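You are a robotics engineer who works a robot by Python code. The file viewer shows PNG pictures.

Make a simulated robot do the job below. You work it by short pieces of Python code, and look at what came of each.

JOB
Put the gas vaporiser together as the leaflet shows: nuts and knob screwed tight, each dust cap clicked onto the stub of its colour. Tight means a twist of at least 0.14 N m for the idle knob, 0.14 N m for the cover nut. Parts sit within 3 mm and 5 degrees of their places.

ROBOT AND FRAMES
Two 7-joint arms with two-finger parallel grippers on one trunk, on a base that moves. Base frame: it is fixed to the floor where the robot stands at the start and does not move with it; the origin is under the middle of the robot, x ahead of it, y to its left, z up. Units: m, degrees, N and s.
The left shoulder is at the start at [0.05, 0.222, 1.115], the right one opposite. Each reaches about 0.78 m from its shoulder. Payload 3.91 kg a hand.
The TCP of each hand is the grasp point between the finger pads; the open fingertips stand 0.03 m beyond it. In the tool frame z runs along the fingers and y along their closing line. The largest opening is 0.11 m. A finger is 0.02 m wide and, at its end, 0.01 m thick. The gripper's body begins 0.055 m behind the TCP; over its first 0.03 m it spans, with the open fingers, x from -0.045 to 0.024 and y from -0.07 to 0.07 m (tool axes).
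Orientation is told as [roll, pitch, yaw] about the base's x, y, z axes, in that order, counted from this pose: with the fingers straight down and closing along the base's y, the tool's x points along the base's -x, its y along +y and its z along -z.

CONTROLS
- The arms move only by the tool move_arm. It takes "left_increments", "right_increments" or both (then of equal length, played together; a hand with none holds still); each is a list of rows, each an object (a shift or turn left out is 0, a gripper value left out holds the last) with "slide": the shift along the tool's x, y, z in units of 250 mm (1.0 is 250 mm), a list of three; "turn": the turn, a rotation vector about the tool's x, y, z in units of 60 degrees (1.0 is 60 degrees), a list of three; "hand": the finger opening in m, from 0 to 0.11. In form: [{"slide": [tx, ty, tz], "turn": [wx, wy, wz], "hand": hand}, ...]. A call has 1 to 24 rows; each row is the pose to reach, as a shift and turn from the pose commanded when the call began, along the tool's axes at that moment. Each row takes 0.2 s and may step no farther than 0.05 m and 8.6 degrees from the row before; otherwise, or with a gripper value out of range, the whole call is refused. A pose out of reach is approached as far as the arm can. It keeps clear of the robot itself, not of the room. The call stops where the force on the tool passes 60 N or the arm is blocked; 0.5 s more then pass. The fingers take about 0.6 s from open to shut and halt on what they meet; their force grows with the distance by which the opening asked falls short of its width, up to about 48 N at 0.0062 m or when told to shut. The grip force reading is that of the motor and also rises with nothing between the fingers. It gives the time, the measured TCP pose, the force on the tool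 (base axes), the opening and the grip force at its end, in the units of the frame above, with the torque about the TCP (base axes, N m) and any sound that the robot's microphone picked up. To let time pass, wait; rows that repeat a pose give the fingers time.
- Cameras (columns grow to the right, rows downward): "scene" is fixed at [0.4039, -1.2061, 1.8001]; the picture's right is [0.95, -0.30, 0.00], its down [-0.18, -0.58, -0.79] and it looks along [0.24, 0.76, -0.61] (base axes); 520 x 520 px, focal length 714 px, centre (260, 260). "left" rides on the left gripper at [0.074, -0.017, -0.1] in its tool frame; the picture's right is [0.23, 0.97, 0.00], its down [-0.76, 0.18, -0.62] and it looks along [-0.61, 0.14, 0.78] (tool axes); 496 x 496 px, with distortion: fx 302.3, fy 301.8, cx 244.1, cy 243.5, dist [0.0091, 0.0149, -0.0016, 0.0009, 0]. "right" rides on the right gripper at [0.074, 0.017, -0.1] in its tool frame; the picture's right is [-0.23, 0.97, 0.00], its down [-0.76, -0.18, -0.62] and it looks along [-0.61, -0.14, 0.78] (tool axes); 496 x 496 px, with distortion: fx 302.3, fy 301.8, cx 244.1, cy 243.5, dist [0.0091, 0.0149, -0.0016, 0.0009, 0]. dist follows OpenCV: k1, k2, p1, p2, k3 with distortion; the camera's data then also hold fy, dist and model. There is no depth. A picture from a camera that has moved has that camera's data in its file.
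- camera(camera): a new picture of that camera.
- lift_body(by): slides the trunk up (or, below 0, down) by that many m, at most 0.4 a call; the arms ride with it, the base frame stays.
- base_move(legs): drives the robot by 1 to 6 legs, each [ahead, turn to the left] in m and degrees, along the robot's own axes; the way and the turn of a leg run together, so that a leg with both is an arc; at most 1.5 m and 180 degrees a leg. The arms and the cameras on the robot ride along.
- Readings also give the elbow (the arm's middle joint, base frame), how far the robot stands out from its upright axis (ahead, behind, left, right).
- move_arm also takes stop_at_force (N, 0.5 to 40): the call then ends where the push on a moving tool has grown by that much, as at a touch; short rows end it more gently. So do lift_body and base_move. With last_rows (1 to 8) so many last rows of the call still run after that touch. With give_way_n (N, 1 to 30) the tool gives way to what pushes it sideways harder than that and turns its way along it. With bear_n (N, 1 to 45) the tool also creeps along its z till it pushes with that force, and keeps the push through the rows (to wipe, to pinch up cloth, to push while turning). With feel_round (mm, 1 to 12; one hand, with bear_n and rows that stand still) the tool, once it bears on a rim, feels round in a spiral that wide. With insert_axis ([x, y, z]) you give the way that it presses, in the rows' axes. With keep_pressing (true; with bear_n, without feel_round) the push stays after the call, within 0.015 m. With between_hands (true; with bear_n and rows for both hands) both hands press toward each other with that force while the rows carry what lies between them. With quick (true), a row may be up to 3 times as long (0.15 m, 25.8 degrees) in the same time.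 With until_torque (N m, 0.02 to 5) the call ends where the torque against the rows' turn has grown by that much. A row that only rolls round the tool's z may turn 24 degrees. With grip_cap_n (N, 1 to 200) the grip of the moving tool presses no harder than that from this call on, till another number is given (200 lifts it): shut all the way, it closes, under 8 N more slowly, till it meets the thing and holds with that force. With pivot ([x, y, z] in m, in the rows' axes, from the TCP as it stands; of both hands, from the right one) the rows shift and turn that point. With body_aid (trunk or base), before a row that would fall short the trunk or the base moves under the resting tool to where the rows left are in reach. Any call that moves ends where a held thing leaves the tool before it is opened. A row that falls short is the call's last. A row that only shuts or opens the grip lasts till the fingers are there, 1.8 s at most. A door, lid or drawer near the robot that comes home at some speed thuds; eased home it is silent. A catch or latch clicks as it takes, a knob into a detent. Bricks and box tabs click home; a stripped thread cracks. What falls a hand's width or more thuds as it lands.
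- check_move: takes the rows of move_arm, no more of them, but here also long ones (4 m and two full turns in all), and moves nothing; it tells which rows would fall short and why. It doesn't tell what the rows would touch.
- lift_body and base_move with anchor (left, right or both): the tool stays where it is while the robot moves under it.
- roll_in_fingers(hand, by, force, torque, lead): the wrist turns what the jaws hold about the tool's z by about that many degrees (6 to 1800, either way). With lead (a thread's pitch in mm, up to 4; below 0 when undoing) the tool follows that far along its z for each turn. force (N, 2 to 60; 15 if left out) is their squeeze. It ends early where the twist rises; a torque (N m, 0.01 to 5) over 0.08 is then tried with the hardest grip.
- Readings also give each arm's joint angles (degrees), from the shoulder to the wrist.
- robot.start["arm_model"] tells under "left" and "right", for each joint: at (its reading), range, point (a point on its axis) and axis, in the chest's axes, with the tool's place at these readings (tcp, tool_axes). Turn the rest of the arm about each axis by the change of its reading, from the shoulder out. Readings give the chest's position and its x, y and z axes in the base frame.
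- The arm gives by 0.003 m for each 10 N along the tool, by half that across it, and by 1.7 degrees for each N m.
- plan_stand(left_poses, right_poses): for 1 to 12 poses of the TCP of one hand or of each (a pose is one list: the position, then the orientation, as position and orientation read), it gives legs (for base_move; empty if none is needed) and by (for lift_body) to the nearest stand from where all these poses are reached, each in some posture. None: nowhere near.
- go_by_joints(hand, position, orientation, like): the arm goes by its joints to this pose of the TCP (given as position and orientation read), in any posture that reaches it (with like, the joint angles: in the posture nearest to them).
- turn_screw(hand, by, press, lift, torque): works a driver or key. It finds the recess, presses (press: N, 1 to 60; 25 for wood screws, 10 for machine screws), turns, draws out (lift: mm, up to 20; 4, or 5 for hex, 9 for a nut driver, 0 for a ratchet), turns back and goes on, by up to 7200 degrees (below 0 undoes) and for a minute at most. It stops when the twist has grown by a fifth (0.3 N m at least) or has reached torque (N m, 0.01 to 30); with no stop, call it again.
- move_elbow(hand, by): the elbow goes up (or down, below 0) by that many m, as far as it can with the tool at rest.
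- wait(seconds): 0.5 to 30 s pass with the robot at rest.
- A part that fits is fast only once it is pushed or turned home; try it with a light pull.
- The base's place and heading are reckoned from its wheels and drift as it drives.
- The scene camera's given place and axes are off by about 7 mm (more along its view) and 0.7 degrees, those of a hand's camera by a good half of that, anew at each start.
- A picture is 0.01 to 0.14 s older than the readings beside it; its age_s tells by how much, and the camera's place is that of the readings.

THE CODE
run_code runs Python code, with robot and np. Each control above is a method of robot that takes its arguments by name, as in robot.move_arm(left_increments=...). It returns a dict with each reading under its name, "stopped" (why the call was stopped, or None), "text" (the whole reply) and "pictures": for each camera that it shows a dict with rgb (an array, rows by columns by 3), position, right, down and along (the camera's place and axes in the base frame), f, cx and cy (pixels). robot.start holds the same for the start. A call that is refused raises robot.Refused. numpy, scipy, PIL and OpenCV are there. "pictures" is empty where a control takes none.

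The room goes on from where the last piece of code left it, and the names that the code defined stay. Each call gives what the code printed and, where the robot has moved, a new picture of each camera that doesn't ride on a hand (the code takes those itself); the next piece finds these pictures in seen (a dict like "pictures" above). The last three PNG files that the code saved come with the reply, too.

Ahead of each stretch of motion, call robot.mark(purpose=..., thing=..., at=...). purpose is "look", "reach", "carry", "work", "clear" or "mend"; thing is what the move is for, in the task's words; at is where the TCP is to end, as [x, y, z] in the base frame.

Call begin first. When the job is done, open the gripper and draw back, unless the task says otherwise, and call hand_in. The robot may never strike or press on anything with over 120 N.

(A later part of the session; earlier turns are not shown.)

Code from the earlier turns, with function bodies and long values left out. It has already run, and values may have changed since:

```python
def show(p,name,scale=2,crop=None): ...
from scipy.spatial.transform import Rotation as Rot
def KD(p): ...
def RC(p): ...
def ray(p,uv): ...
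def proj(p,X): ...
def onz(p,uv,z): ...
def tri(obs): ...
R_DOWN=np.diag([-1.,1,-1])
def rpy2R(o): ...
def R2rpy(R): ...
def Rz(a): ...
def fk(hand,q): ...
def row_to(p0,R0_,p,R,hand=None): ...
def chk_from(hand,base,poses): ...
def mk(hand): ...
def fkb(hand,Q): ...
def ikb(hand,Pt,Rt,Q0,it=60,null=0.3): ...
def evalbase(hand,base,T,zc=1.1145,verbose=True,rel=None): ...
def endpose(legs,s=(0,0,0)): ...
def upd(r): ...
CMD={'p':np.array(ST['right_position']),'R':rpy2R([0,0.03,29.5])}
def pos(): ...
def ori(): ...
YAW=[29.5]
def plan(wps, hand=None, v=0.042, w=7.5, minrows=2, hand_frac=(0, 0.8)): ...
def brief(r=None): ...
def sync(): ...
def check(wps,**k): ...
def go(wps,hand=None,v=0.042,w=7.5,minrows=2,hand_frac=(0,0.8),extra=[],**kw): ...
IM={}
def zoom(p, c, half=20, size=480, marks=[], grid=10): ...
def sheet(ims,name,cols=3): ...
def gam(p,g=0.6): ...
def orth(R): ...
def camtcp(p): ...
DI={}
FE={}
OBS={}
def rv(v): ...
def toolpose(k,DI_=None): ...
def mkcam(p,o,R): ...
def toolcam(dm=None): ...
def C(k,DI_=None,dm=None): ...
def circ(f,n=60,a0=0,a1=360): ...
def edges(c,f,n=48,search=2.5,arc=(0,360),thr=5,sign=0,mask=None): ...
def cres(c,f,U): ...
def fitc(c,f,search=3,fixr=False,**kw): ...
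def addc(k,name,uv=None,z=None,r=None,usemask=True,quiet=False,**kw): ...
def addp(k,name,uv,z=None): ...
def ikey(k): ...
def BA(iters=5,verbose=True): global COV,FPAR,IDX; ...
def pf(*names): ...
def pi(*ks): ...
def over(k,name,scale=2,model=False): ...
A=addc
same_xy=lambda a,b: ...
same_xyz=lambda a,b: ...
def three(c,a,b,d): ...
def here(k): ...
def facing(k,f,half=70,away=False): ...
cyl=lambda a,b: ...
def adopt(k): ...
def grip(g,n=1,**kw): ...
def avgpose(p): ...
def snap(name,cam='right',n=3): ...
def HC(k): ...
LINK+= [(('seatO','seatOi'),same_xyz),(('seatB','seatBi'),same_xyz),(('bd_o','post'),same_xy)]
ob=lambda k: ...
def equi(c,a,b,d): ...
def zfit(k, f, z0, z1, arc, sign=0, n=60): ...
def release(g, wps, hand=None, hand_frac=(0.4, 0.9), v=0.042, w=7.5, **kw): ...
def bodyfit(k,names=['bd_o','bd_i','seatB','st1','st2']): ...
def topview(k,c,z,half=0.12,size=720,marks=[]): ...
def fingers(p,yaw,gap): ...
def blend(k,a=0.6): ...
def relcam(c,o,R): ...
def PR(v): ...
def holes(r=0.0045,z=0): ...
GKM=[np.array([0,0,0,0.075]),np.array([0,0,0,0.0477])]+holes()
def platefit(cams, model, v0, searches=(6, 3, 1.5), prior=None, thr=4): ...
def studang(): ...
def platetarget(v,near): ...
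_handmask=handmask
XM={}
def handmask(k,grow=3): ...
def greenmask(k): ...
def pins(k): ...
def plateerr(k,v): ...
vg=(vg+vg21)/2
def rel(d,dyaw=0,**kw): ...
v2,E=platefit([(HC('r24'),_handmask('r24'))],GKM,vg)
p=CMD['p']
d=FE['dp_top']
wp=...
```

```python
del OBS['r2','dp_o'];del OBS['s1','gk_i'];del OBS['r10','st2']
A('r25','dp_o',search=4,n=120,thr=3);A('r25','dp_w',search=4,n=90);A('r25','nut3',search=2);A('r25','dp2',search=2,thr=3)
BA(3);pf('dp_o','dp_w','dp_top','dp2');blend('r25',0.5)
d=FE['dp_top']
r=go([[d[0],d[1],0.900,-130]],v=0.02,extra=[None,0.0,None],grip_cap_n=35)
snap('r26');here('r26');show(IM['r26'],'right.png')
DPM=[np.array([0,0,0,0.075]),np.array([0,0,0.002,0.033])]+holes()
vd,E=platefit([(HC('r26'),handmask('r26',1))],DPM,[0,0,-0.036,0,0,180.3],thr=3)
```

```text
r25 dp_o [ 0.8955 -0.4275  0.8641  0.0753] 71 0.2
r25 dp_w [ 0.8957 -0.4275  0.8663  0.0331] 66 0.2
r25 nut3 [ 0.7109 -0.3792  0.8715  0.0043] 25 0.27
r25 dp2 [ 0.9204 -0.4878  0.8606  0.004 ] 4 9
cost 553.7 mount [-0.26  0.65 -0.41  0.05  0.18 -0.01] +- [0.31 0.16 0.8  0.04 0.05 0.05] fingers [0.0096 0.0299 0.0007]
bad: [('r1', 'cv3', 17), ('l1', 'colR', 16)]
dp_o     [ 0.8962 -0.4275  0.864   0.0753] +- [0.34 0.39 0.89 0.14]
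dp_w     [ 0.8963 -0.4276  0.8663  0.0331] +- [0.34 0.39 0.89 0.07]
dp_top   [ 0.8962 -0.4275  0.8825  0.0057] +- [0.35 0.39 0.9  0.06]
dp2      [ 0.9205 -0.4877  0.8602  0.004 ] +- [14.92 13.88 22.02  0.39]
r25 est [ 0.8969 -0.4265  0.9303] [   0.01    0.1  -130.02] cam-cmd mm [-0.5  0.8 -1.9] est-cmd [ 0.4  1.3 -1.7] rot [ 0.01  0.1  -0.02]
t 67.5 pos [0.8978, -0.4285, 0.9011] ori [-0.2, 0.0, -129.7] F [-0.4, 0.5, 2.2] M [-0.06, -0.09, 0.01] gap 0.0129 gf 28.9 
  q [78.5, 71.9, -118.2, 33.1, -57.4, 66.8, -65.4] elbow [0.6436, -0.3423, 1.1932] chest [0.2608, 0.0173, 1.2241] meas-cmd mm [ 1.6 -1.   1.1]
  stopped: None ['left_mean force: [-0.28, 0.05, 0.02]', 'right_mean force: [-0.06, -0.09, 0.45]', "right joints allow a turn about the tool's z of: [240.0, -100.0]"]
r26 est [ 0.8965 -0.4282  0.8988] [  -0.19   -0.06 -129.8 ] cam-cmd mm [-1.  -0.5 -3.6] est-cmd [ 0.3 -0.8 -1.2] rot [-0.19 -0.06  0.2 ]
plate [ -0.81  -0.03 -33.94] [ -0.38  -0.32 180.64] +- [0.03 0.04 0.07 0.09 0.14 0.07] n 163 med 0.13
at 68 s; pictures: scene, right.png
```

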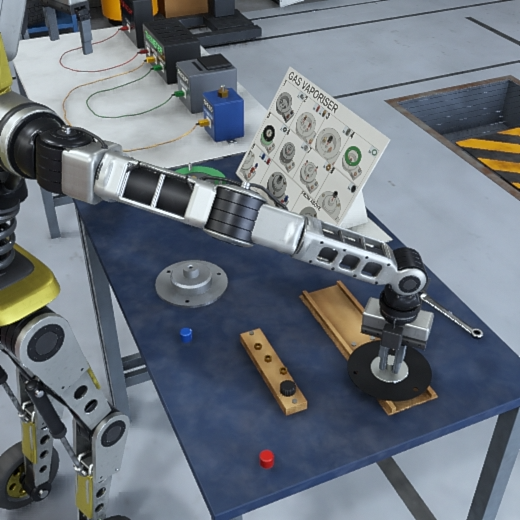

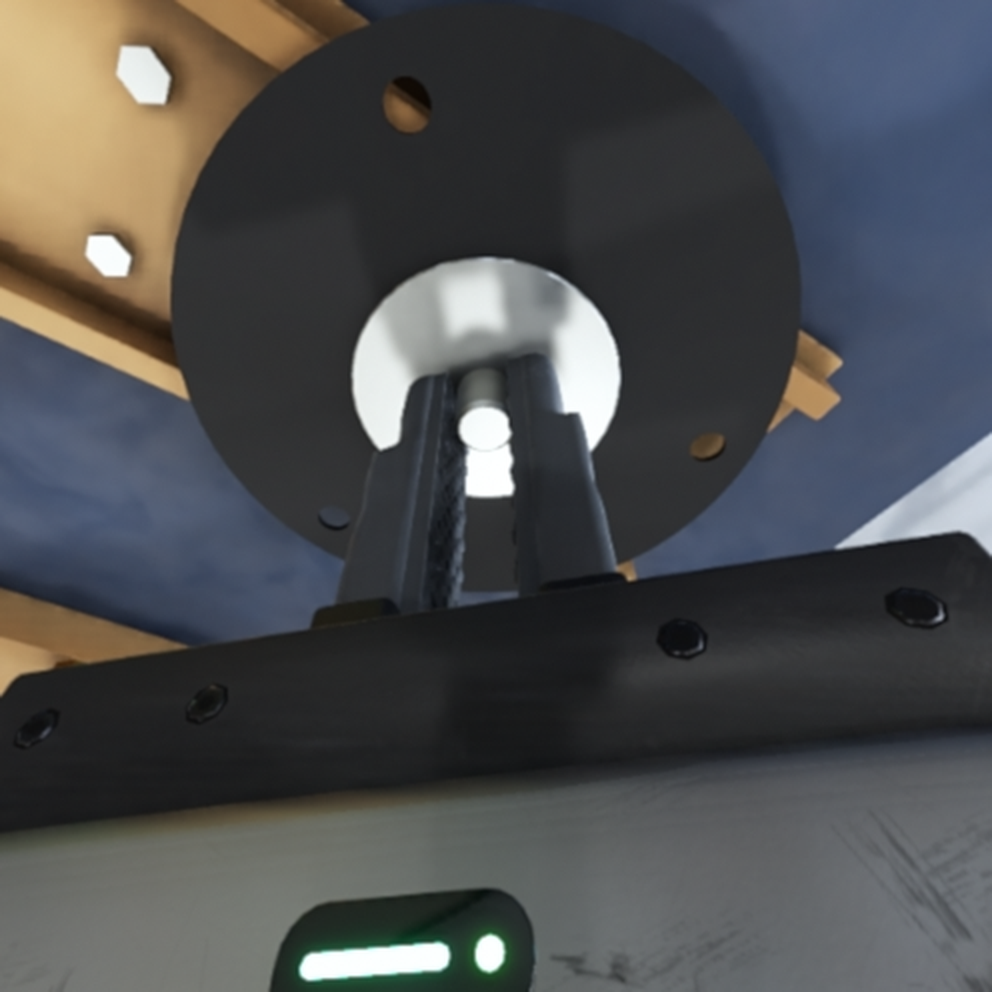

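```python
T_,yw=platetarget(vd,-92);print(T_,yw)
robot.mark(purpose='carry',thing='diaphragm',at=[T_[0],T_[1],0.928])
p=CMD['p']
r=go([[p[0]-0.003,p[1]+0.003,0.93,-130],[0.86,-0.35,0.975,-125],[0.765,-0.08,0.992,-110],[0.718,0.2,0.99,-95],[T_[0],T_[1],0.962,yw]],v=0.04,extra=[None])
snap('r27');here('r27');show(IM['r27'],'right.png')
vd27,E=platefit([(HC('r27'),handmask('r27',1))],DPM,vd,searches=(4,2,1.5),thr=3)
sheet([zoom(snap('s27','scene'),(195,180),45,700),zoom(snap('l27','left'),(85,145),80,700)],'a.png')
```

```text
[0.7124 0.2594] -92.38181641212593
t 72.4 pos [0.7129, 0.257, 0.9616] ori [-0.3, 0.3, -92.4] F [-0.1, 1.0, -0.9] M [-0.02, 0.01, 0.02] gap 0.0129 gf 28.8 
  q [90.8, 7.3, -106.4, 66.6, -82.4, 75.0, 0.1] elbow [0.683, -0.023, 1.2211] chest [0.2618, 0.0166, 1.2233] meas-cmd mm [ 0.5 -2.4 -0.4]
  stopped: None ["right joints allow a turn about the tool's z of: [170.0, -170.0]"]
r27 est [0.7131 0.257  0.9619] [ -0.31   0.32 -92.43] cam-cmd mm [ 0.9 -2.4  0.2] est-cmd [ 0.7 -2.4 -0.1] rot [-0.31  0.32 -0.05]
plate [ -0.82  -0.08 -33.92] [ -0.28  -0.12 180.69] +- [0.03 0.04 0.08 0.09 0.14 0.07] n 153 med 0.16
at 72 s; pictures: scene, right.png, a.png
```

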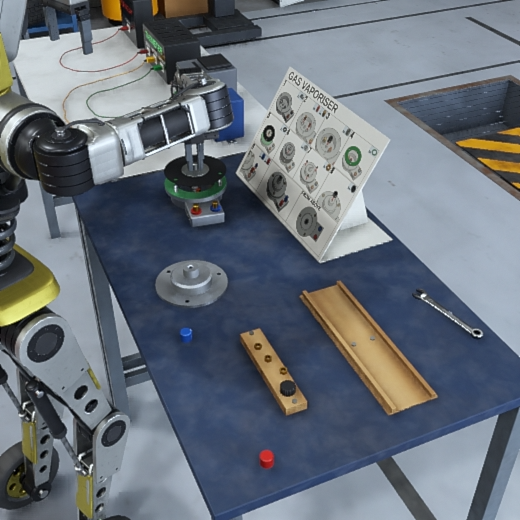

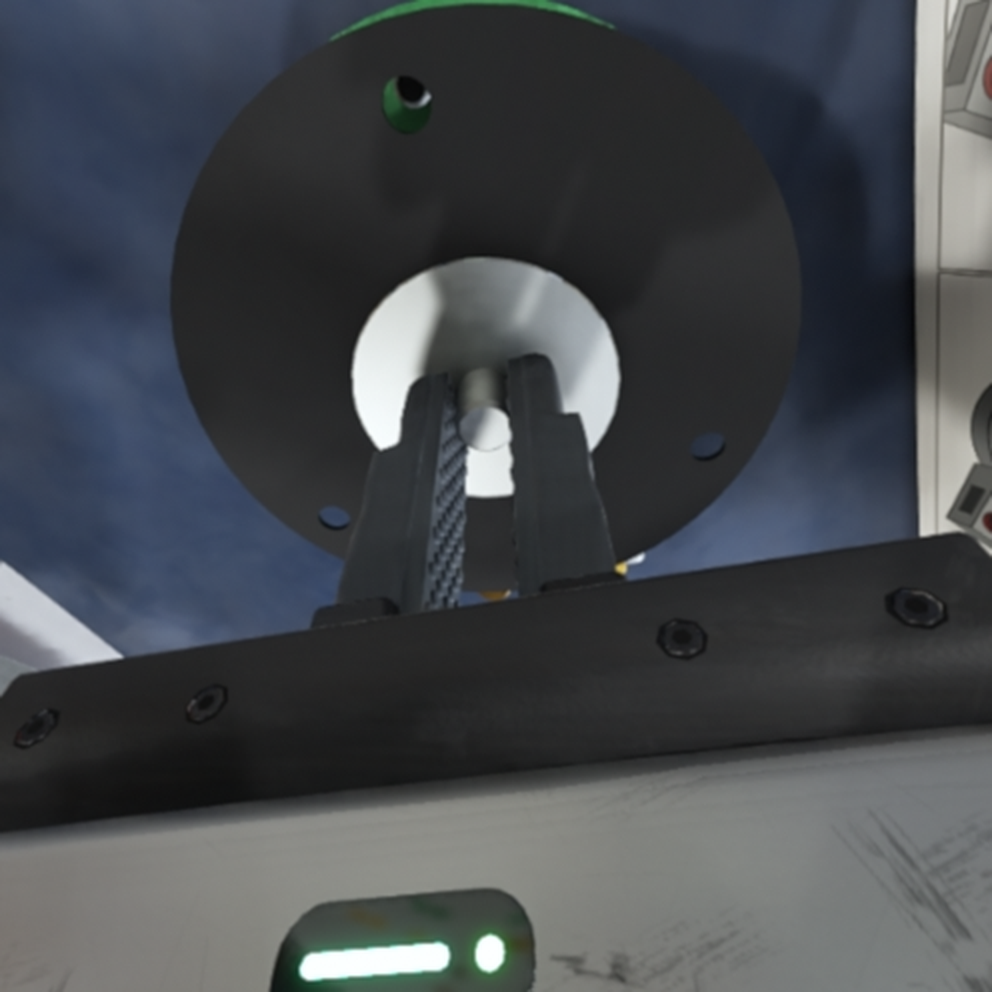

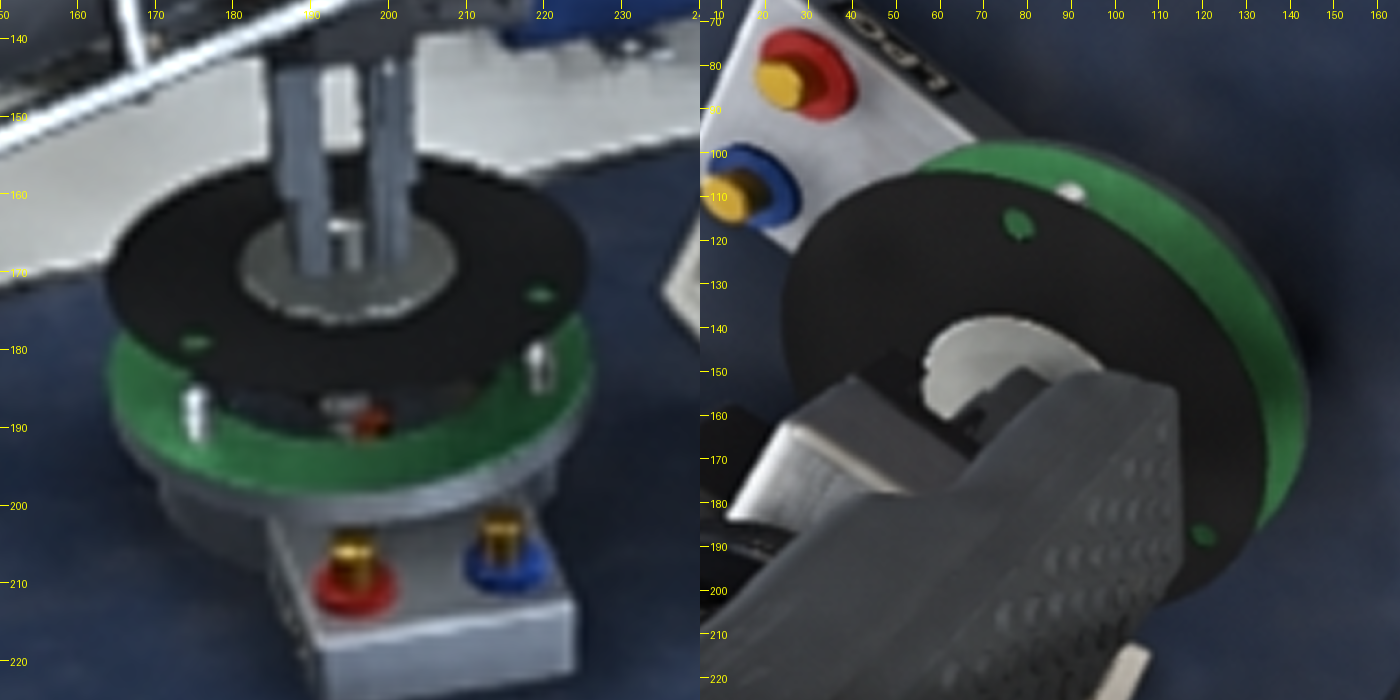

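```python
vd=(vd+vd27)/2
A('r27','st3',(205,44),search=1.5,sign=1,thr=2)
BA(3);here('r27');D=plateerr('r27',vd)
def worldplate(k,v):
    t,Rt=toolpose(k);Rh=Rt@R_DOWN;R=Rh@PR(v);e=Rot.from_matrix(R).as_euler('zxy',degrees=True)
    return np.r_[t+Rh@v[:3],e[1],e[2],e[0]]
w0=worldplate('r27',vd);print(w0)
w,E=platefit([(C('s27'),None),(C('l27'),handmask('l27'))],DPM,w0,searches=(1.5,1.2),thr=4,prior=lambda v:(v[3:5]-w0[3:5])/0.2)
sheet([zoom(gam(IM['r27']),(203,50),25,700,marks=ob('r27'))],'a.png')
```

```text
r27 st3 [0.7143 0.3217 0.9103 0.0029] 29 0.23
cost 560.5 mount [-0.27  0.65 -0.41  0.05  0.18 -0.01] +- [0.31 0.16 0.8  0.04 0.05 0.05] fingers [0.0096 0.0299 0.0007]
bad: [('r1', 'cv3', 17), ('l1', 'colR', 16)]
r27 est [0.7132 0.2575 0.9618] [ -0.31   0.33 -92.43] cam-cmd mm [ 0.9 -2.4  0.2] est-cmd [ 0.7 -1.9 -0.2] rot [-0.31  0.33 -0.05]
st1 hole - stud top mm [ 0.81 -1.46 17.96]
st2 hole - stud top mm [ 0.35 -1.55 16.7 ]
st3 hole - stud top mm [ 0.55 -1.76 17.71]
[ 0.713   0.2585  0.9279  0.1398  0.6376 88.2406]
plate [712.44 257.2  927.12] [ 0.15  0.14 88.16] +- [0.13 0.13 0.16 0.09 0.19 0.27] n 356 med 0.21
at 72 s; pictures: a.png
```

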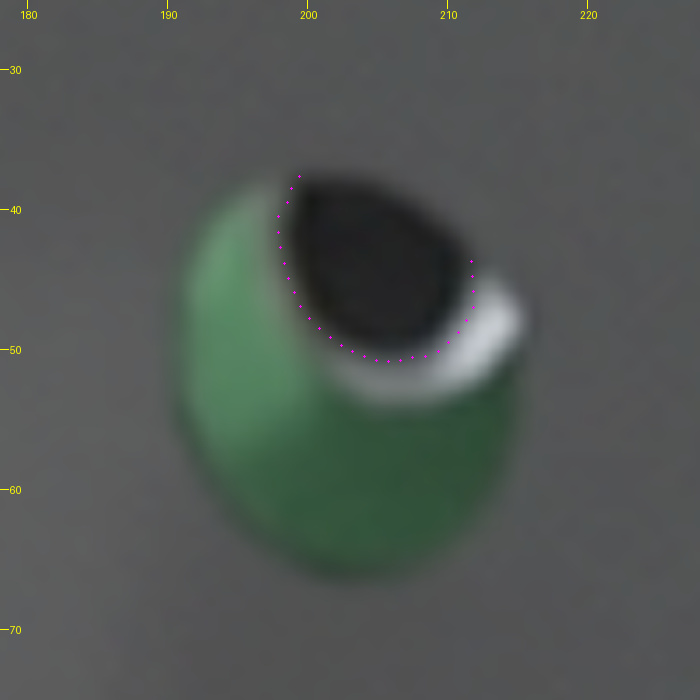

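```python
CMD['R']=rpy2R([-0.15,0.3,YAW[0]])
r=rel([-0.0006,0.0014,-0.013],v=0.007,extra=[None])
snap('r28');A('r28','st3',search=2.5,sign=1,thr=2);BA(3);here('r28');D=plateerr('r28',vd)
sheet([zoom(gam(IM['r28']),c,22,marks=ob('r28')) for c in[(203,50),(166,258),(353,222)]],'a.png')
```

```text
t 73.8 pos [0.7109, 0.2606, 0.9496] ori [0.1, -0.2, -92.4] F [-0.2, 0.0, -1.1] M [0.03, 0.02, -0.01] gap 0.0129 gf 28.9 
  q [89.5, 6.0, -107.1, 64.9, -83.1, 74.5, -0.1] elbow [0.6791, -0.0162, 1.2151] chest [0.2619, 0.0167, 1.2233] meas-cmd mm [-0.9 -0.2  0.6]
  stopped: None ["right joints allow a turn about the tool's z of: [170.0, -170.0]"]
r28 st3 [0.7146 0.3223 0.9103 0.003 ] 10 0.19
cost 564.5 mount [-0.27  0.65 -0.4   0.05  0.18 -0.01] +- [0.31 0.16 0.8  0.04 0.05 0.05] fingers [0.0096 0.0299 0.0007]
bad: [('r1', 'cv3', 17), ('l1', 'colR', 16)]
r28 est [0.7107 0.2608 0.9488] [  0.11  -0.17 -92.43] cam-cmd mm [-0.8  0.3 -1.1] est-cmd [-1.1 -0.  -0.2] rot [ 0.11 -0.17 -0.05]
st1 hole - stud top mm [-1.42  1.49  4.79]
st2 hole - stud top mm [-1.89  1.39  4.31]
st3 hole - stud top mm [-1.67  1.18  4.11]
at 74 s; pictures: scene, a.png
```

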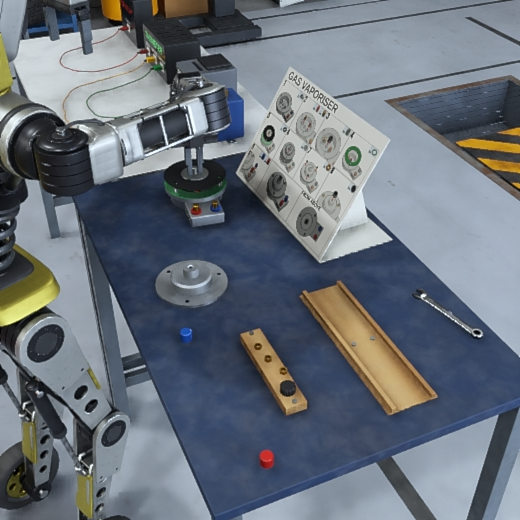

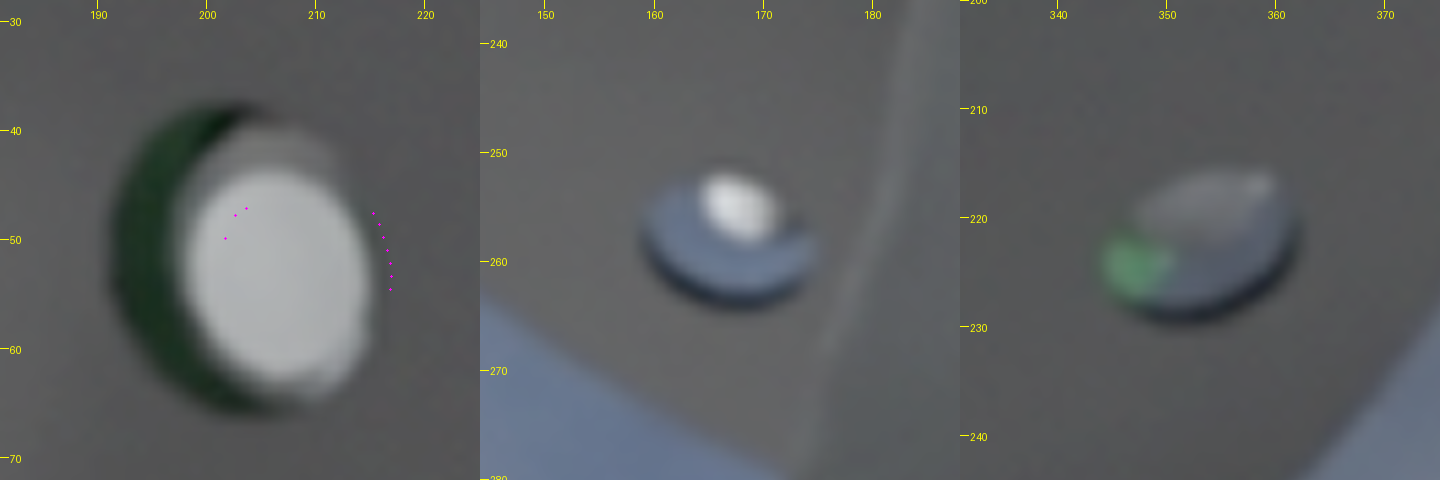

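```python
del OBS['r28','st3'];DI['r28'][:]=0
A('r28','st3',(206,53),search=1.5,sign=-1,thr=2);addp('r28','st1',(166.5,253.3));addp('r28','st2',(351.5,218))
BA(3);here('r28');D=plateerr('r28',vd)
sheet([zoom(gam(IM['r28']),c,22,marks=[proj(C('r28'),circ([*FE[n][:3],0.003],30)) for n in['st1','st2','st3']]) for c in[(203,50),(166,258),(353,222)]],'a.png')
```

```text
r28 st3 [0.7135 0.3225 0.9103 0.0031] 44 0.19
cost 658.2 mount [-0.22  0.64 -0.45  0.05  0.17 -0.02] +- [0.31 0.16 0.8  0.04 0.05 0.05] fingers [0.0096 0.0299 0.0008]
bad: [('r1', 'cv3', 17), ('l1', 'colR', 16), ('r13', 'st3', 20), ('r28', 'st3', 21), ('r28', 'st1', 57)]
r28 est [0.712  0.2605 0.9498] [  0.14  -0.18 -92.35] cam-cmd mm [-0.8  0.3 -1.1] est-cmd [ 0.2 -0.2  0.8] rot [ 0.14 -0.18  0.03]
st1 hole - stud top mm [0.07 1.13 5.84]
st2 hole - stud top mm [-0.43  1.16  5.39]
st3 hole - stud top mm [-0.38  0.96  5.21]
at 74 s; pictures: a.png
```

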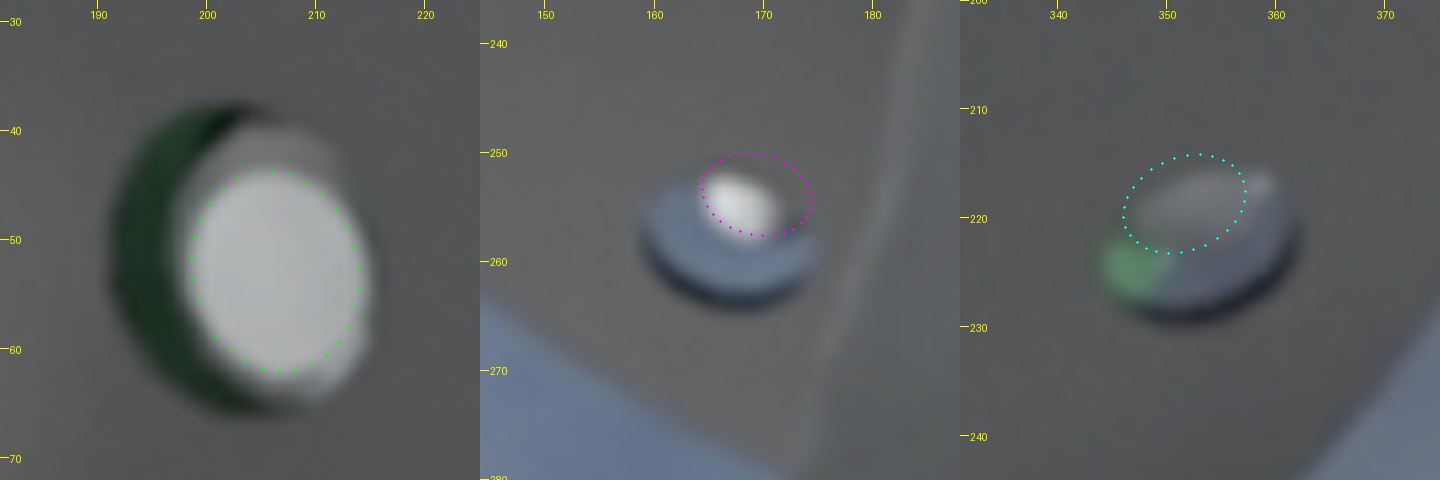

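```python
del OBS['r28','st1'];del OBS['r28','st2'];del OBS['r13','st3'];BA(3);D=plateerr('r28',vd)
p=CMD['p'].copy();p[:2]-=0.55*D.mean(0)[:2]
r=go([[p[0],p[1],p[2]-0.002,YAW[0]],[p[0],p[1],0.9235,YAW[0]]],v=0.003,stop_at_force=3.5)
snap('r29');here('r29')
v2,E=platefit([(HC('r29'),handmask('r29',1))],DPM[:2],vd,searches=(4,2,1.5),thr=3,prior=lambda v:(v[5:]-vd[5:]))
sheet([zoom(gam(IM['r29']),c,25) for c in[(203,50),(166,262),(356,226)]]+[zoom(snap('s29','scene'),(195,180),40),zoom(snap('l29','left'),(90,145),60),zoom(IM['r29'],(245,160),170,grid=50)],'a.png')
```

```text
cost 555.6 mount [-0.26  0.64 -0.42  0.05  0.18 -0.02] +- [0.31 0.16 0.8  0.04 0.05 0.05] fingers [0.0096 0.0299 0.0007]
bad: [('r1', 'cv3', 17), ('l1', 'colR', 16)]
st1 hole - stud top mm [-0.5   1.18  4.26]
st2 hole - stud top mm [-0.94  1.06  3.82]
st3 hole - stud top mm [-0.66  0.9   3.51]
t 76.5 pos [0.7116, 0.2597, 0.9287] ori [0.1, 0.2, -92.2] F [0.0, 0.4, 0.4] M [0.04, -0.01, 0.01] gap 0.0129 gf 29.3 
  q [87.3, 5.6, -107.9, 63.7, -84.3, 72.4, -0.5] elbow [0.6783, -0.0156, 1.2039] chest [0.2617, 0.0166, 1.2233] meas-cmd mm [-0.6 -0.5  5.2]
  stopped: stopped in row 11 (right hand): the force on the tool changed by as much as was asked; the commanded pose now lies on the row's line, as far along as the tool got ["right joints allow a turn about the tool's z of: [170.0, -170.0]", "stopped in row 11 (right hand): the force on the tool changed by as much as was asked; the commanded pose now lies on the row's line, as far along as the tool got"]
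r29 est [0.7122 0.2594 0.9288] [  0.15   0.19 -92.28] cam-cmd mm [ 1.1 -0.5  0.2] est-cmd [ 0.6 -0.3  0.1] rot [0.15 0.19 0.11]
plate [ -0.83  -0.08 -33.93] [ -0.25  -0.14 180.67] +- [0.04 0.06 0.09 0.11 0.16 0.5 ] n 112 med 0.11
at 76 s; pictures: scene, a.png
```

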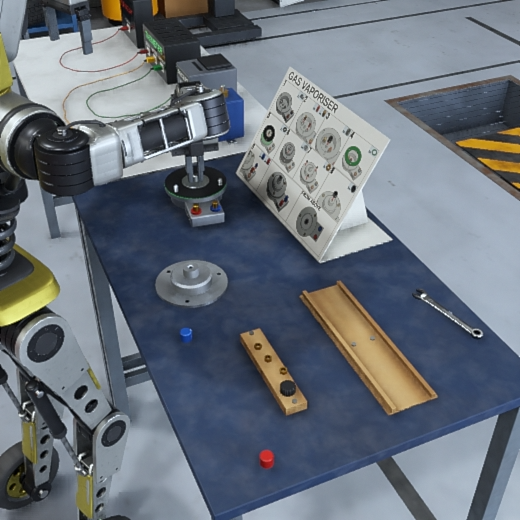

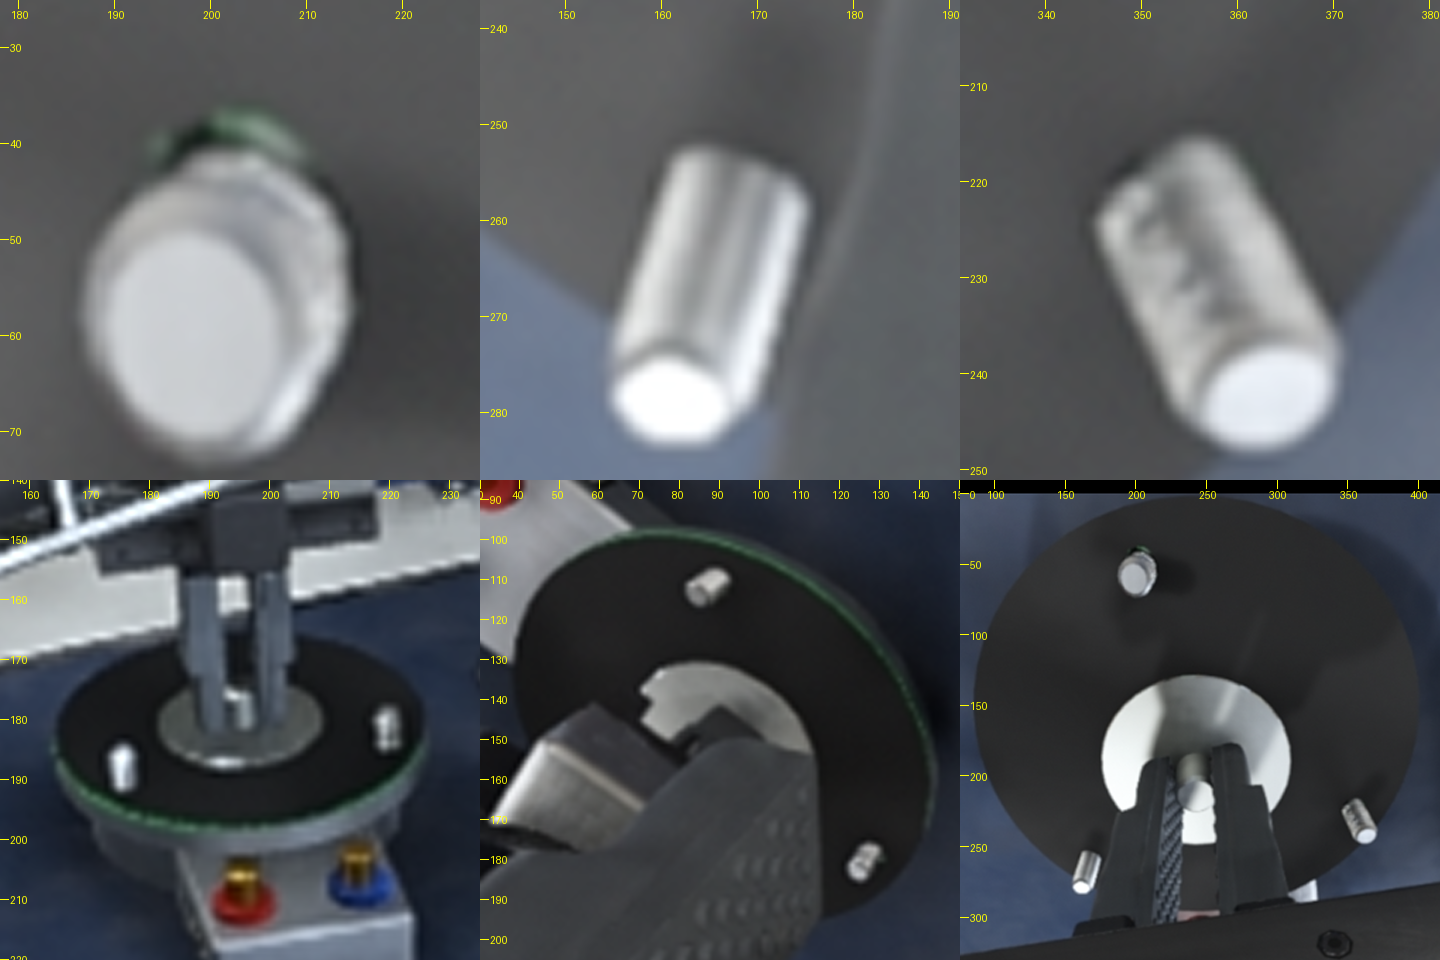

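```python
bodyfit('r29',['st1','st2','st3']);adopt('r29');D=plateerr('r29',vd);p=CMD['p']
c_=FE['cv0'];pf('cv0','cv_o')
wp=[[p[0],p[1],0.953,YAW[0]],[0.70,0.19,0.98,-84],[0.645,0.0,0.972,-60],[c_[0],c_[1],0.943,-52]]
check(wp)
robot.mark(purpose='reach',thing='cover',at=[c_[0],c_[1],0.912])
r=release(0.028,wp,hand=0.052,hand_frac=(0.2,0.8))
snap('r30');here('r30');show(IM['r30'],'right.png')
sheet([zoom(snap('l30','left'),(92,145),60,700)],'a.png')
```

```text
cost 566.0 mount [-0.26  0.65 -0.42  0.05  0.18 -0.02] +- [0.31 0.16 0.8  0.04 0.05 0.05] fingers [0.0096 0.0299 0.0007]
bad: [('r1', 'cv3', 17), ('l1', 'colR', 16)]
r29 est [0.7124 0.2598 0.9283] [  0.15   0.18 -92.33] cam-cmd mm [ 1.1 -0.5  0.2] est-cmd [ 0.8  0.1 -0.4] rot [0.15 0.18 0.05]
st1 hole - stud top mm [  0.42   0.6  -15.99]
st2 hole - stud top mm [ -0.02   0.69 -16.36]
st3 hole - stud top mm [  0.15   0.45 -16.13]
cv0      [ 0.6202 -0.0663  0.8953  0.0043] +- [0.26 0.35 1.21 0.13]
cv_o     [ 0.6203 -0.0662  0.8556  0.0752] +- [0.25 0.34 0.88 0.12]
11 every row is in reach
t 79.5 pos [0.6201, -0.0672, 0.9444] ori [0.2, -0.2, -52.2] F [1.5, 0.1, 0.0] M [-0.02, 0.0, 0.0] gap 0.0518 gf 0.1 
  q [96.8, 71.9, -121.3, 140.0, -108.6, 72.7, -27.9] elbow [0.6442, -0.342, 1.2277] chest [0.2617, 0.0164, 1.2237] meas-cmd mm [-0.1 -0.9  1.4]
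  stopped: None ["right joints allow a turn about the tool's z of: [200.0, -140.0]"]
r30 est [ 0.6197 -0.0678  0.9436] [  0.25  -0.22 -52.17] cam-cmd mm [-0.9 -2.1 -0.2] est-cmd [-0.5 -1.5  0.6] rot [ 0.25 -0.22 -0.17]
at 80 s; pictures: scene, right.png, a.png
```

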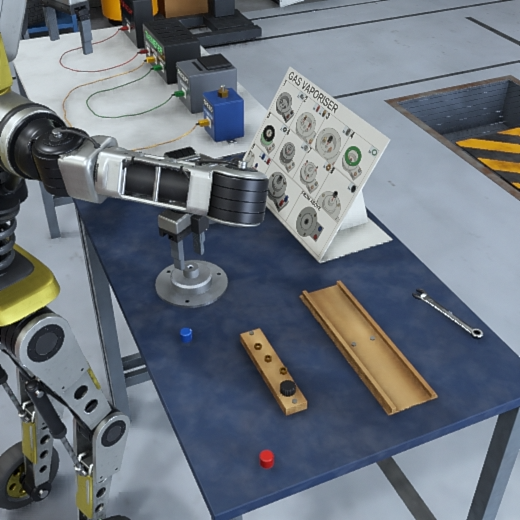

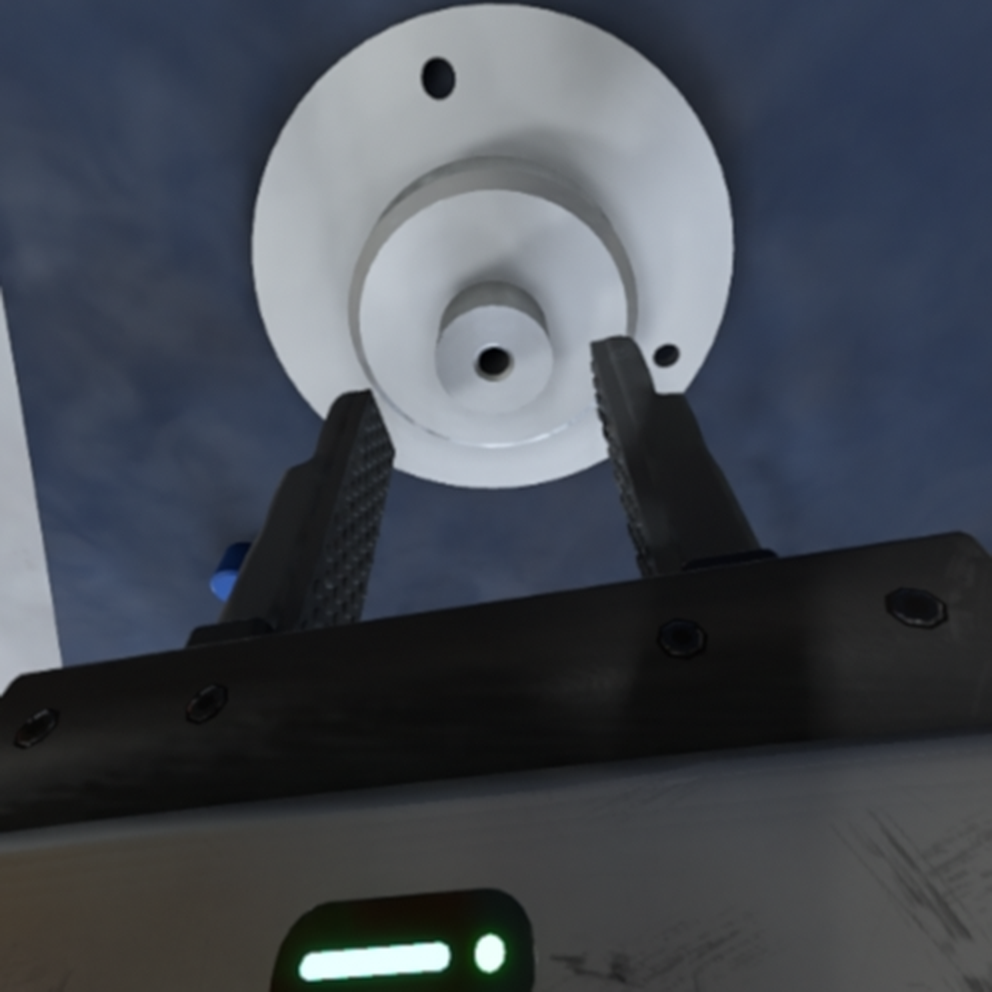

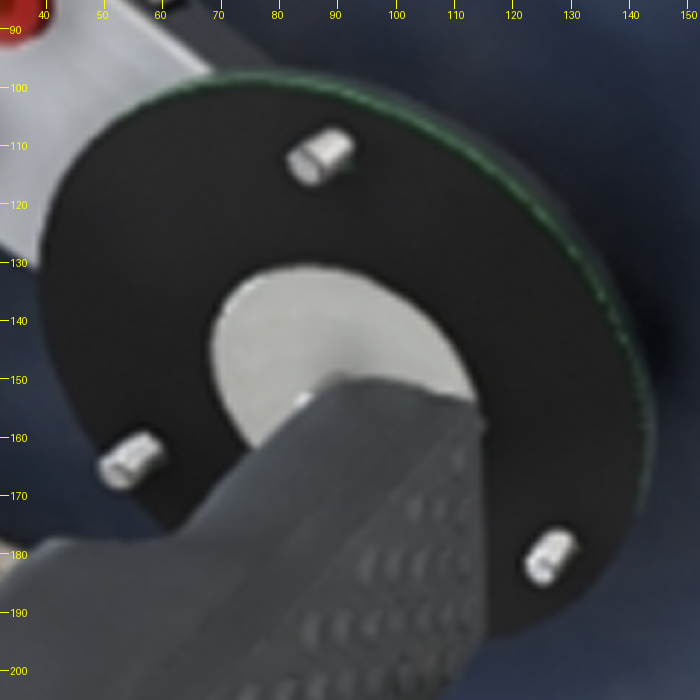

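```python
del OBS['r1','cv3']
A('r30','cv_o',search=4,n=120,sign=-1);A('r30','cv1',search=3);A('r30','cv3',search=3)
A('r30','boss',(246.5,180),0.895,0.015,search=2.5,thr=1.5);A('r30','dome',(246.5,166),0.878,0.038,search=3,thr=3,sign=-1,arc=facing('r30',FE['cv_o'],100))
A('r30','cv0',search=1.5,r=0.005)
LINK+=[(('cv_o','boss'),same_xy),(('cv_o','dome'),same_xy)]
del OBS['r1','cv0'];addp('r1','cv0',(138.8,52.3))
BA(4);pf('cv_o','cv1','cv2','cv3','boss','dome','cv0');here('r30')
for n in['cv1','cv2','cv3']: d=FE[n]-FE['cv_o'];print(n,np.hypot(*d[:2]),np.degrees(np.arctan2(d[1],d[0]))%120)
print(fitc(C('r11'),[*FE['cv_o'][:3],0.042],search=4,arc=facing('r11',FE['cv_o'],70),sign=1,thr=2)[0])
sheet([zoom(IM['r30'],(246,160),90,800,marks=ob('r30')+[proj(C('r30'),circ([*FE['cv_o'][:3],0.042]))],grid=50),zoom(IM['r30'],(246,180),30,800)],'a.png')
```

```text
r30 cv_o [ 0.6212 -0.0664  0.8556  0.0746] 90 0.09
r30 cv1 [ 0.5832 -0.0179  0.8556  0.0044] 48 0.08
r30 cv3 [ 0.6823 -0.0579  0.8556  0.0045] 11 0.04
r30 boss [ 0.6211 -0.0663  0.895   0.0159] 44 0.18
r30 dome [ 0.6211 -0.066   0.878   0.0386] 44 0.1
r30 cv0 [ 0.6213 -0.0668  0.8953  0.0051] 32 0.22
cost 580.0 mount [-0.13  0.64 -0.6   0.05  0.18 -0.03] +- [0.3  0.16 0.79 0.04 0.04 0.05] fingers [0.0096 0.0299 0.0008]
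bad: [('l1', 'colR', 16)]
cv_o     [ 0.6205 -0.0663  0.8555  0.0751] +- [0.23 0.32 0.86 0.11]
cv1      [ 0.5823 -0.0174  0.8558  0.0043] +- [0.24 0.35 1.23 0.05]
cv2      [ 0.5975 -0.1236  0.8557  0.0038] +- [0.3  0.45 1.19 0.12]
cv3      [ 0.6818 -0.0574  0.8555  0.0042] +- [0.25 0.33 0.87 0.06]
boss     [ 0.6205 -0.0663  0.895   0.016 ] +- [0.24 0.33 0.9  0.07]
dome     [ 0.6206 -0.0663  0.8772  0.039 ] +- [0.24 0.33 0.96 0.1 ]
cv0      [ 0.6205 -0.0663  0.8962  0.0051] +- [0.24 0.33 0.9  0.06]
r30 est [ 0.6189 -0.0674  0.9444] [  0.25  -0.21 -52.18] cam-cmd mm [-0.9 -2.1 -0.2] est-cmd [-1.3 -1.1  1.4] rot [ 0.25 -0.21 -0.18]
cv1 0.06203177903610471 8.045083868124067
cv2 0.06179813313186401 8.074148259939278
cv3 0.06186934040257027 8.194586684524715
[ 0.6209 -0.0662  0.8555  0.0426]
at 80 s; pictures: a.png
```

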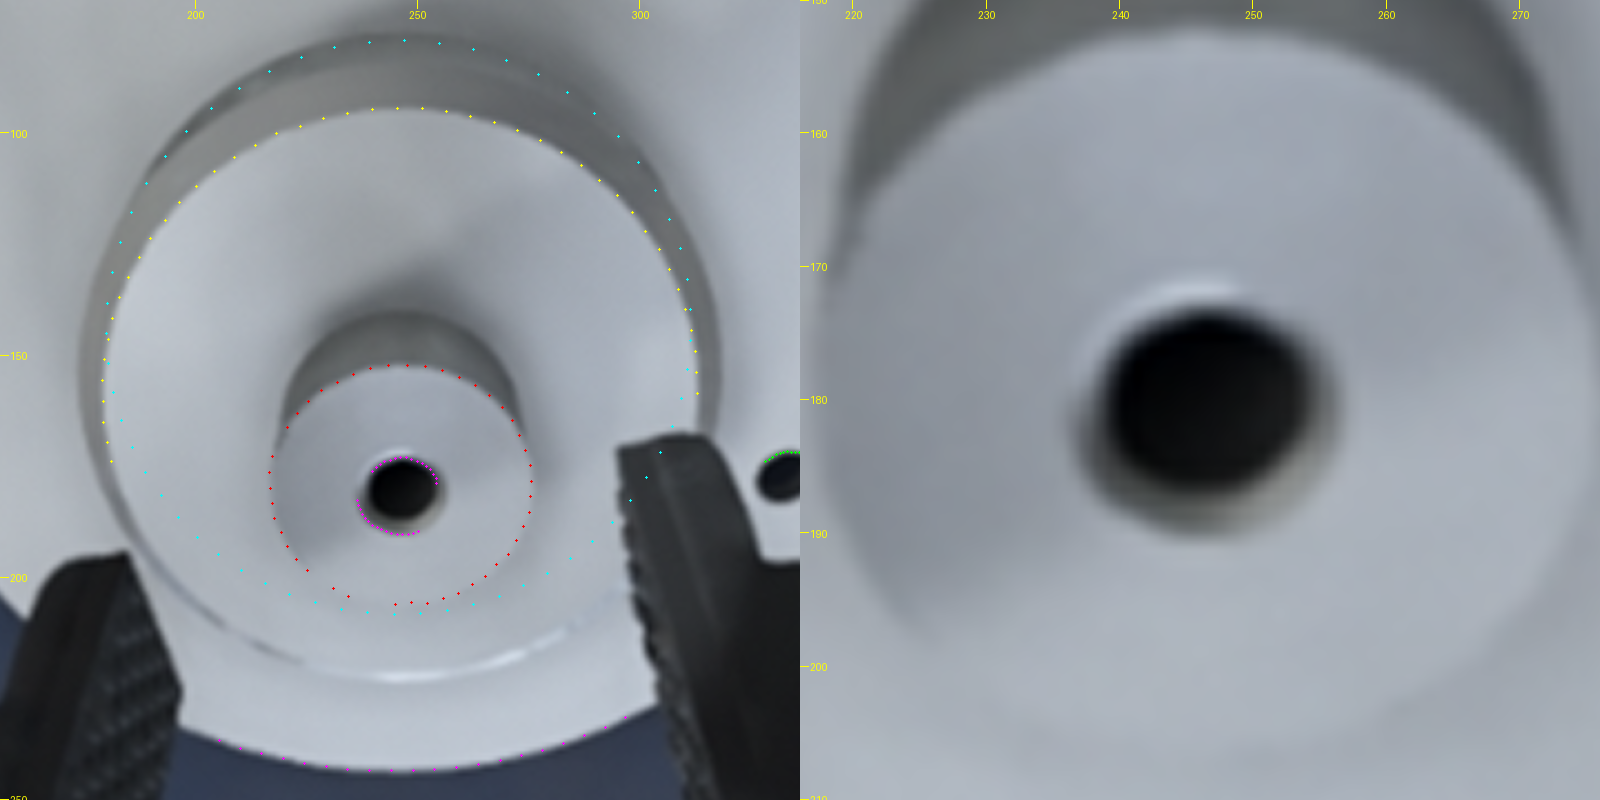

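```python
blend('r30',0.5);c_=FE['boss']
r=go([[c_[0],c_[1],0.9105,-52]],v=0.02,extra=[None,0.0,None],grip_cap_n=40)
snap('r31');here('r31')
CVM=[np.array([0,0,0,0.075]),np.array([0,0,0.0395,0.016])]+holes(0.0044)
vc,E=platefit([(HC('r31'),handmask('r31',1))],CVM,[0,0,-0.055,0,0,180.1],thr=3)
T_,yw=platetarget(vc,-92);print(T_,yw);p=CMD['p']
wp=[[p[0]+0.002,p[1]+0.002,0.94,-52],[0.655,0.02,0.99,-63],[0.70,0.20,1.003,-87],[T_[0],T_[1],0.982,yw]]
check(wp);show(IM['r31'],'right.png')
```

```text
r30 est [ 0.6189 -0.0674  0.9444] [  0.25  -0.21 -52.18] cam-cmd mm [-0.9 -2.1 -0.2] est-cmd [-1.3 -1.1  1.4] rot [ 0.25 -0.21 -0.18]
t 81.8 pos [0.6217, -0.0667, 0.9107] ori [0.2, -0.2, -52.2] F [-0.2, -0.4, -0.7] M [0.03, -0.01, 0.01] gap 0.0313 gf 39.3 
  q [91.2, 69.2, -123.2, 136.4, -114.3, 68.3, -26.5] elbow [0.6543, -0.3274, 1.2136] chest [0.2618, 0.0166, 1.2237] meas-cmd mm [ 1.2 -0.4  0.2]
  stopped: None ['left_mean force: [-0.12, 0.07, 0.03]', 'right_mean force: [0.23, 0.04, -0.21]', "right joints allow a turn about the tool's z of: [200.0, -150.0]"]
r31 est [ 0.6214 -0.0667  0.9106] [  0.23  -0.18 -52.22] cam-cmd mm [ 0.5 -0.4  0. ] est-cmd [ 0.8 -0.4  0.1] rot [ 0.23 -0.18 -0.22]
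plate [ -0.79  -0.19 -55.27] [ -0.3    0.28 180.28] +- [0.03 0.04 0.08 0.09 0.09 0.06] n 122 med 0.09
[0.7126 0.2594] -91.96737403581739
11 every row is in reach
at 82 s; pictures: scene, right.png
```

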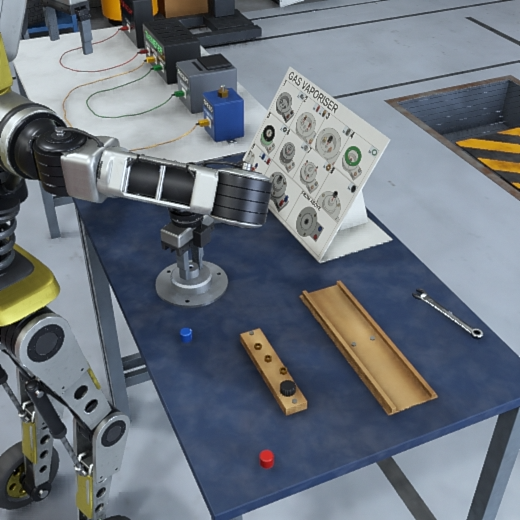

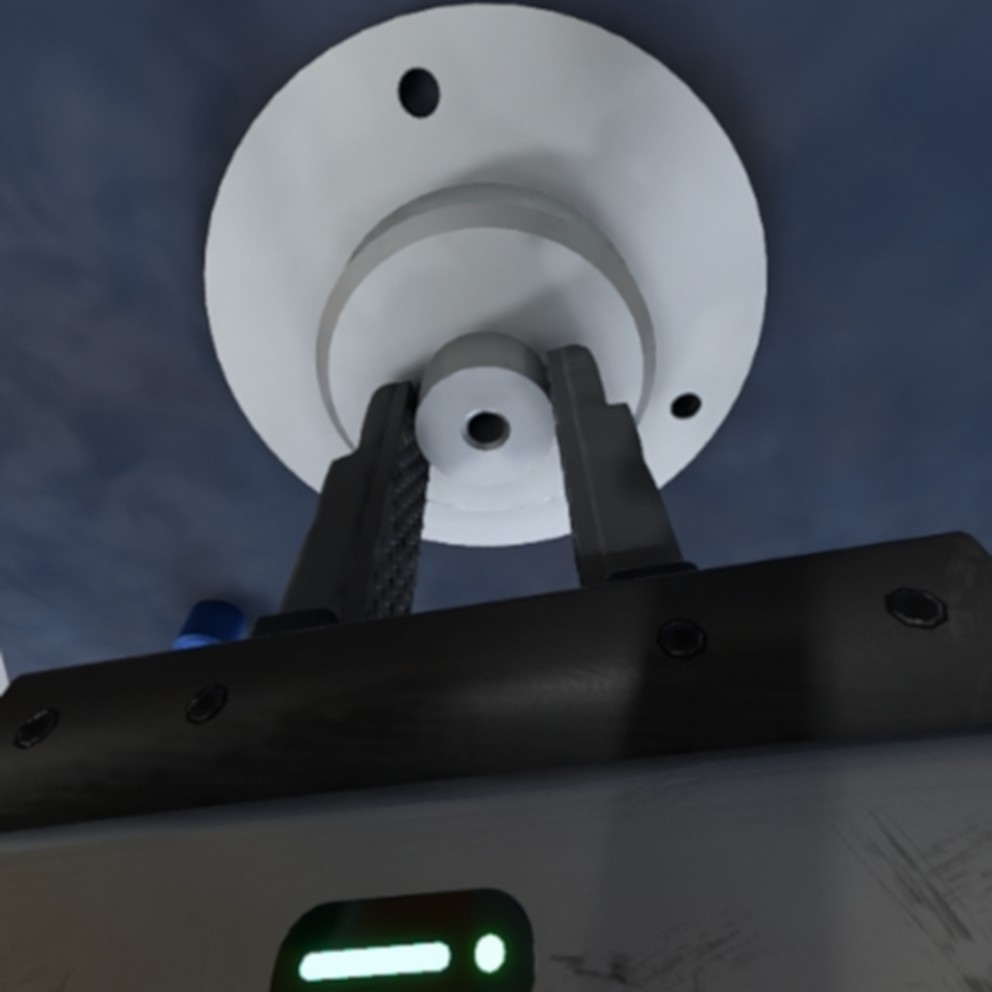

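```python
robot.mark(purpose='carry',thing='cover',at=[T_[0],T_[1],0.956])
wp=[[p[0]+0.002,p[1]+0.002,0.94,-52],[0.655,0.02,0.99,-63],[0.70,0.20,1.006,-87],[T_[0],T_[1],0.993,yw],[T_[0],T_[1],0.979,yw]]
r=go(wp,v=0.036,extra=[None])
snap('r32');here('r32')
vc2,E=platefit([(HC('r32'),handmask('r32',1))],CVM,vc,thr=3,searches=(4,2,1.5))
D=plateerr('r32',vc2)
sheet([zoom(gam(IM['r32']),(209,46),22,marks=[proj(C('r32'),circ([*FE[n][:3],0.003],30)) for n in['st3']]),zoom(IM['r32'],(245,150),170,grid=50),zoom(snap('s32','scene'),(195,175),45)],'a.png')
```

```text
t 85.1 pos [0.7128, 0.2605, 0.9781] ori [0.0, -0.2, -92.1] F [0.6, -0.9, -3.1] M [0.02, -0.05, 0.0] gap 0.0313 gf 38.9 
  q [91.8, 6.7, -104.8, 65.9, -82.3, 77.6, -0.3] elbow [0.6809, -0.0186, 1.228] chest [0.2619, 0.0166, 1.2235] meas-cmd mm [ 0.2  1.1 -0.9]
  stopped: None ["right joints allow a turn about the tool's z of: [170.0, -170.0]"]
r32 est [0.7131 0.2606 0.9776] [  0.03  -0.17 -92.13] cam-cmd mm [ 0.8  1.3 -1.9] est-cmd [ 0.5  1.2 -1.4] rot [ 0.03 -0.17 -0.16]
plate [ -0.75  -0.17 -55.31] [ -0.31   0.34 180.29] +- [0.03 0.05 0.08 0.1  0.1  0.06] n 119 med 0.1
st1 hole - stud top mm [ 0.8   1.24 11.81]
st2 hole - stud top mm [ 0.28  1.   11.25]
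st3 hole - stud top mm [ 0.79  0.85 11.91]
at 85 s; pictures: scene, a.png
```

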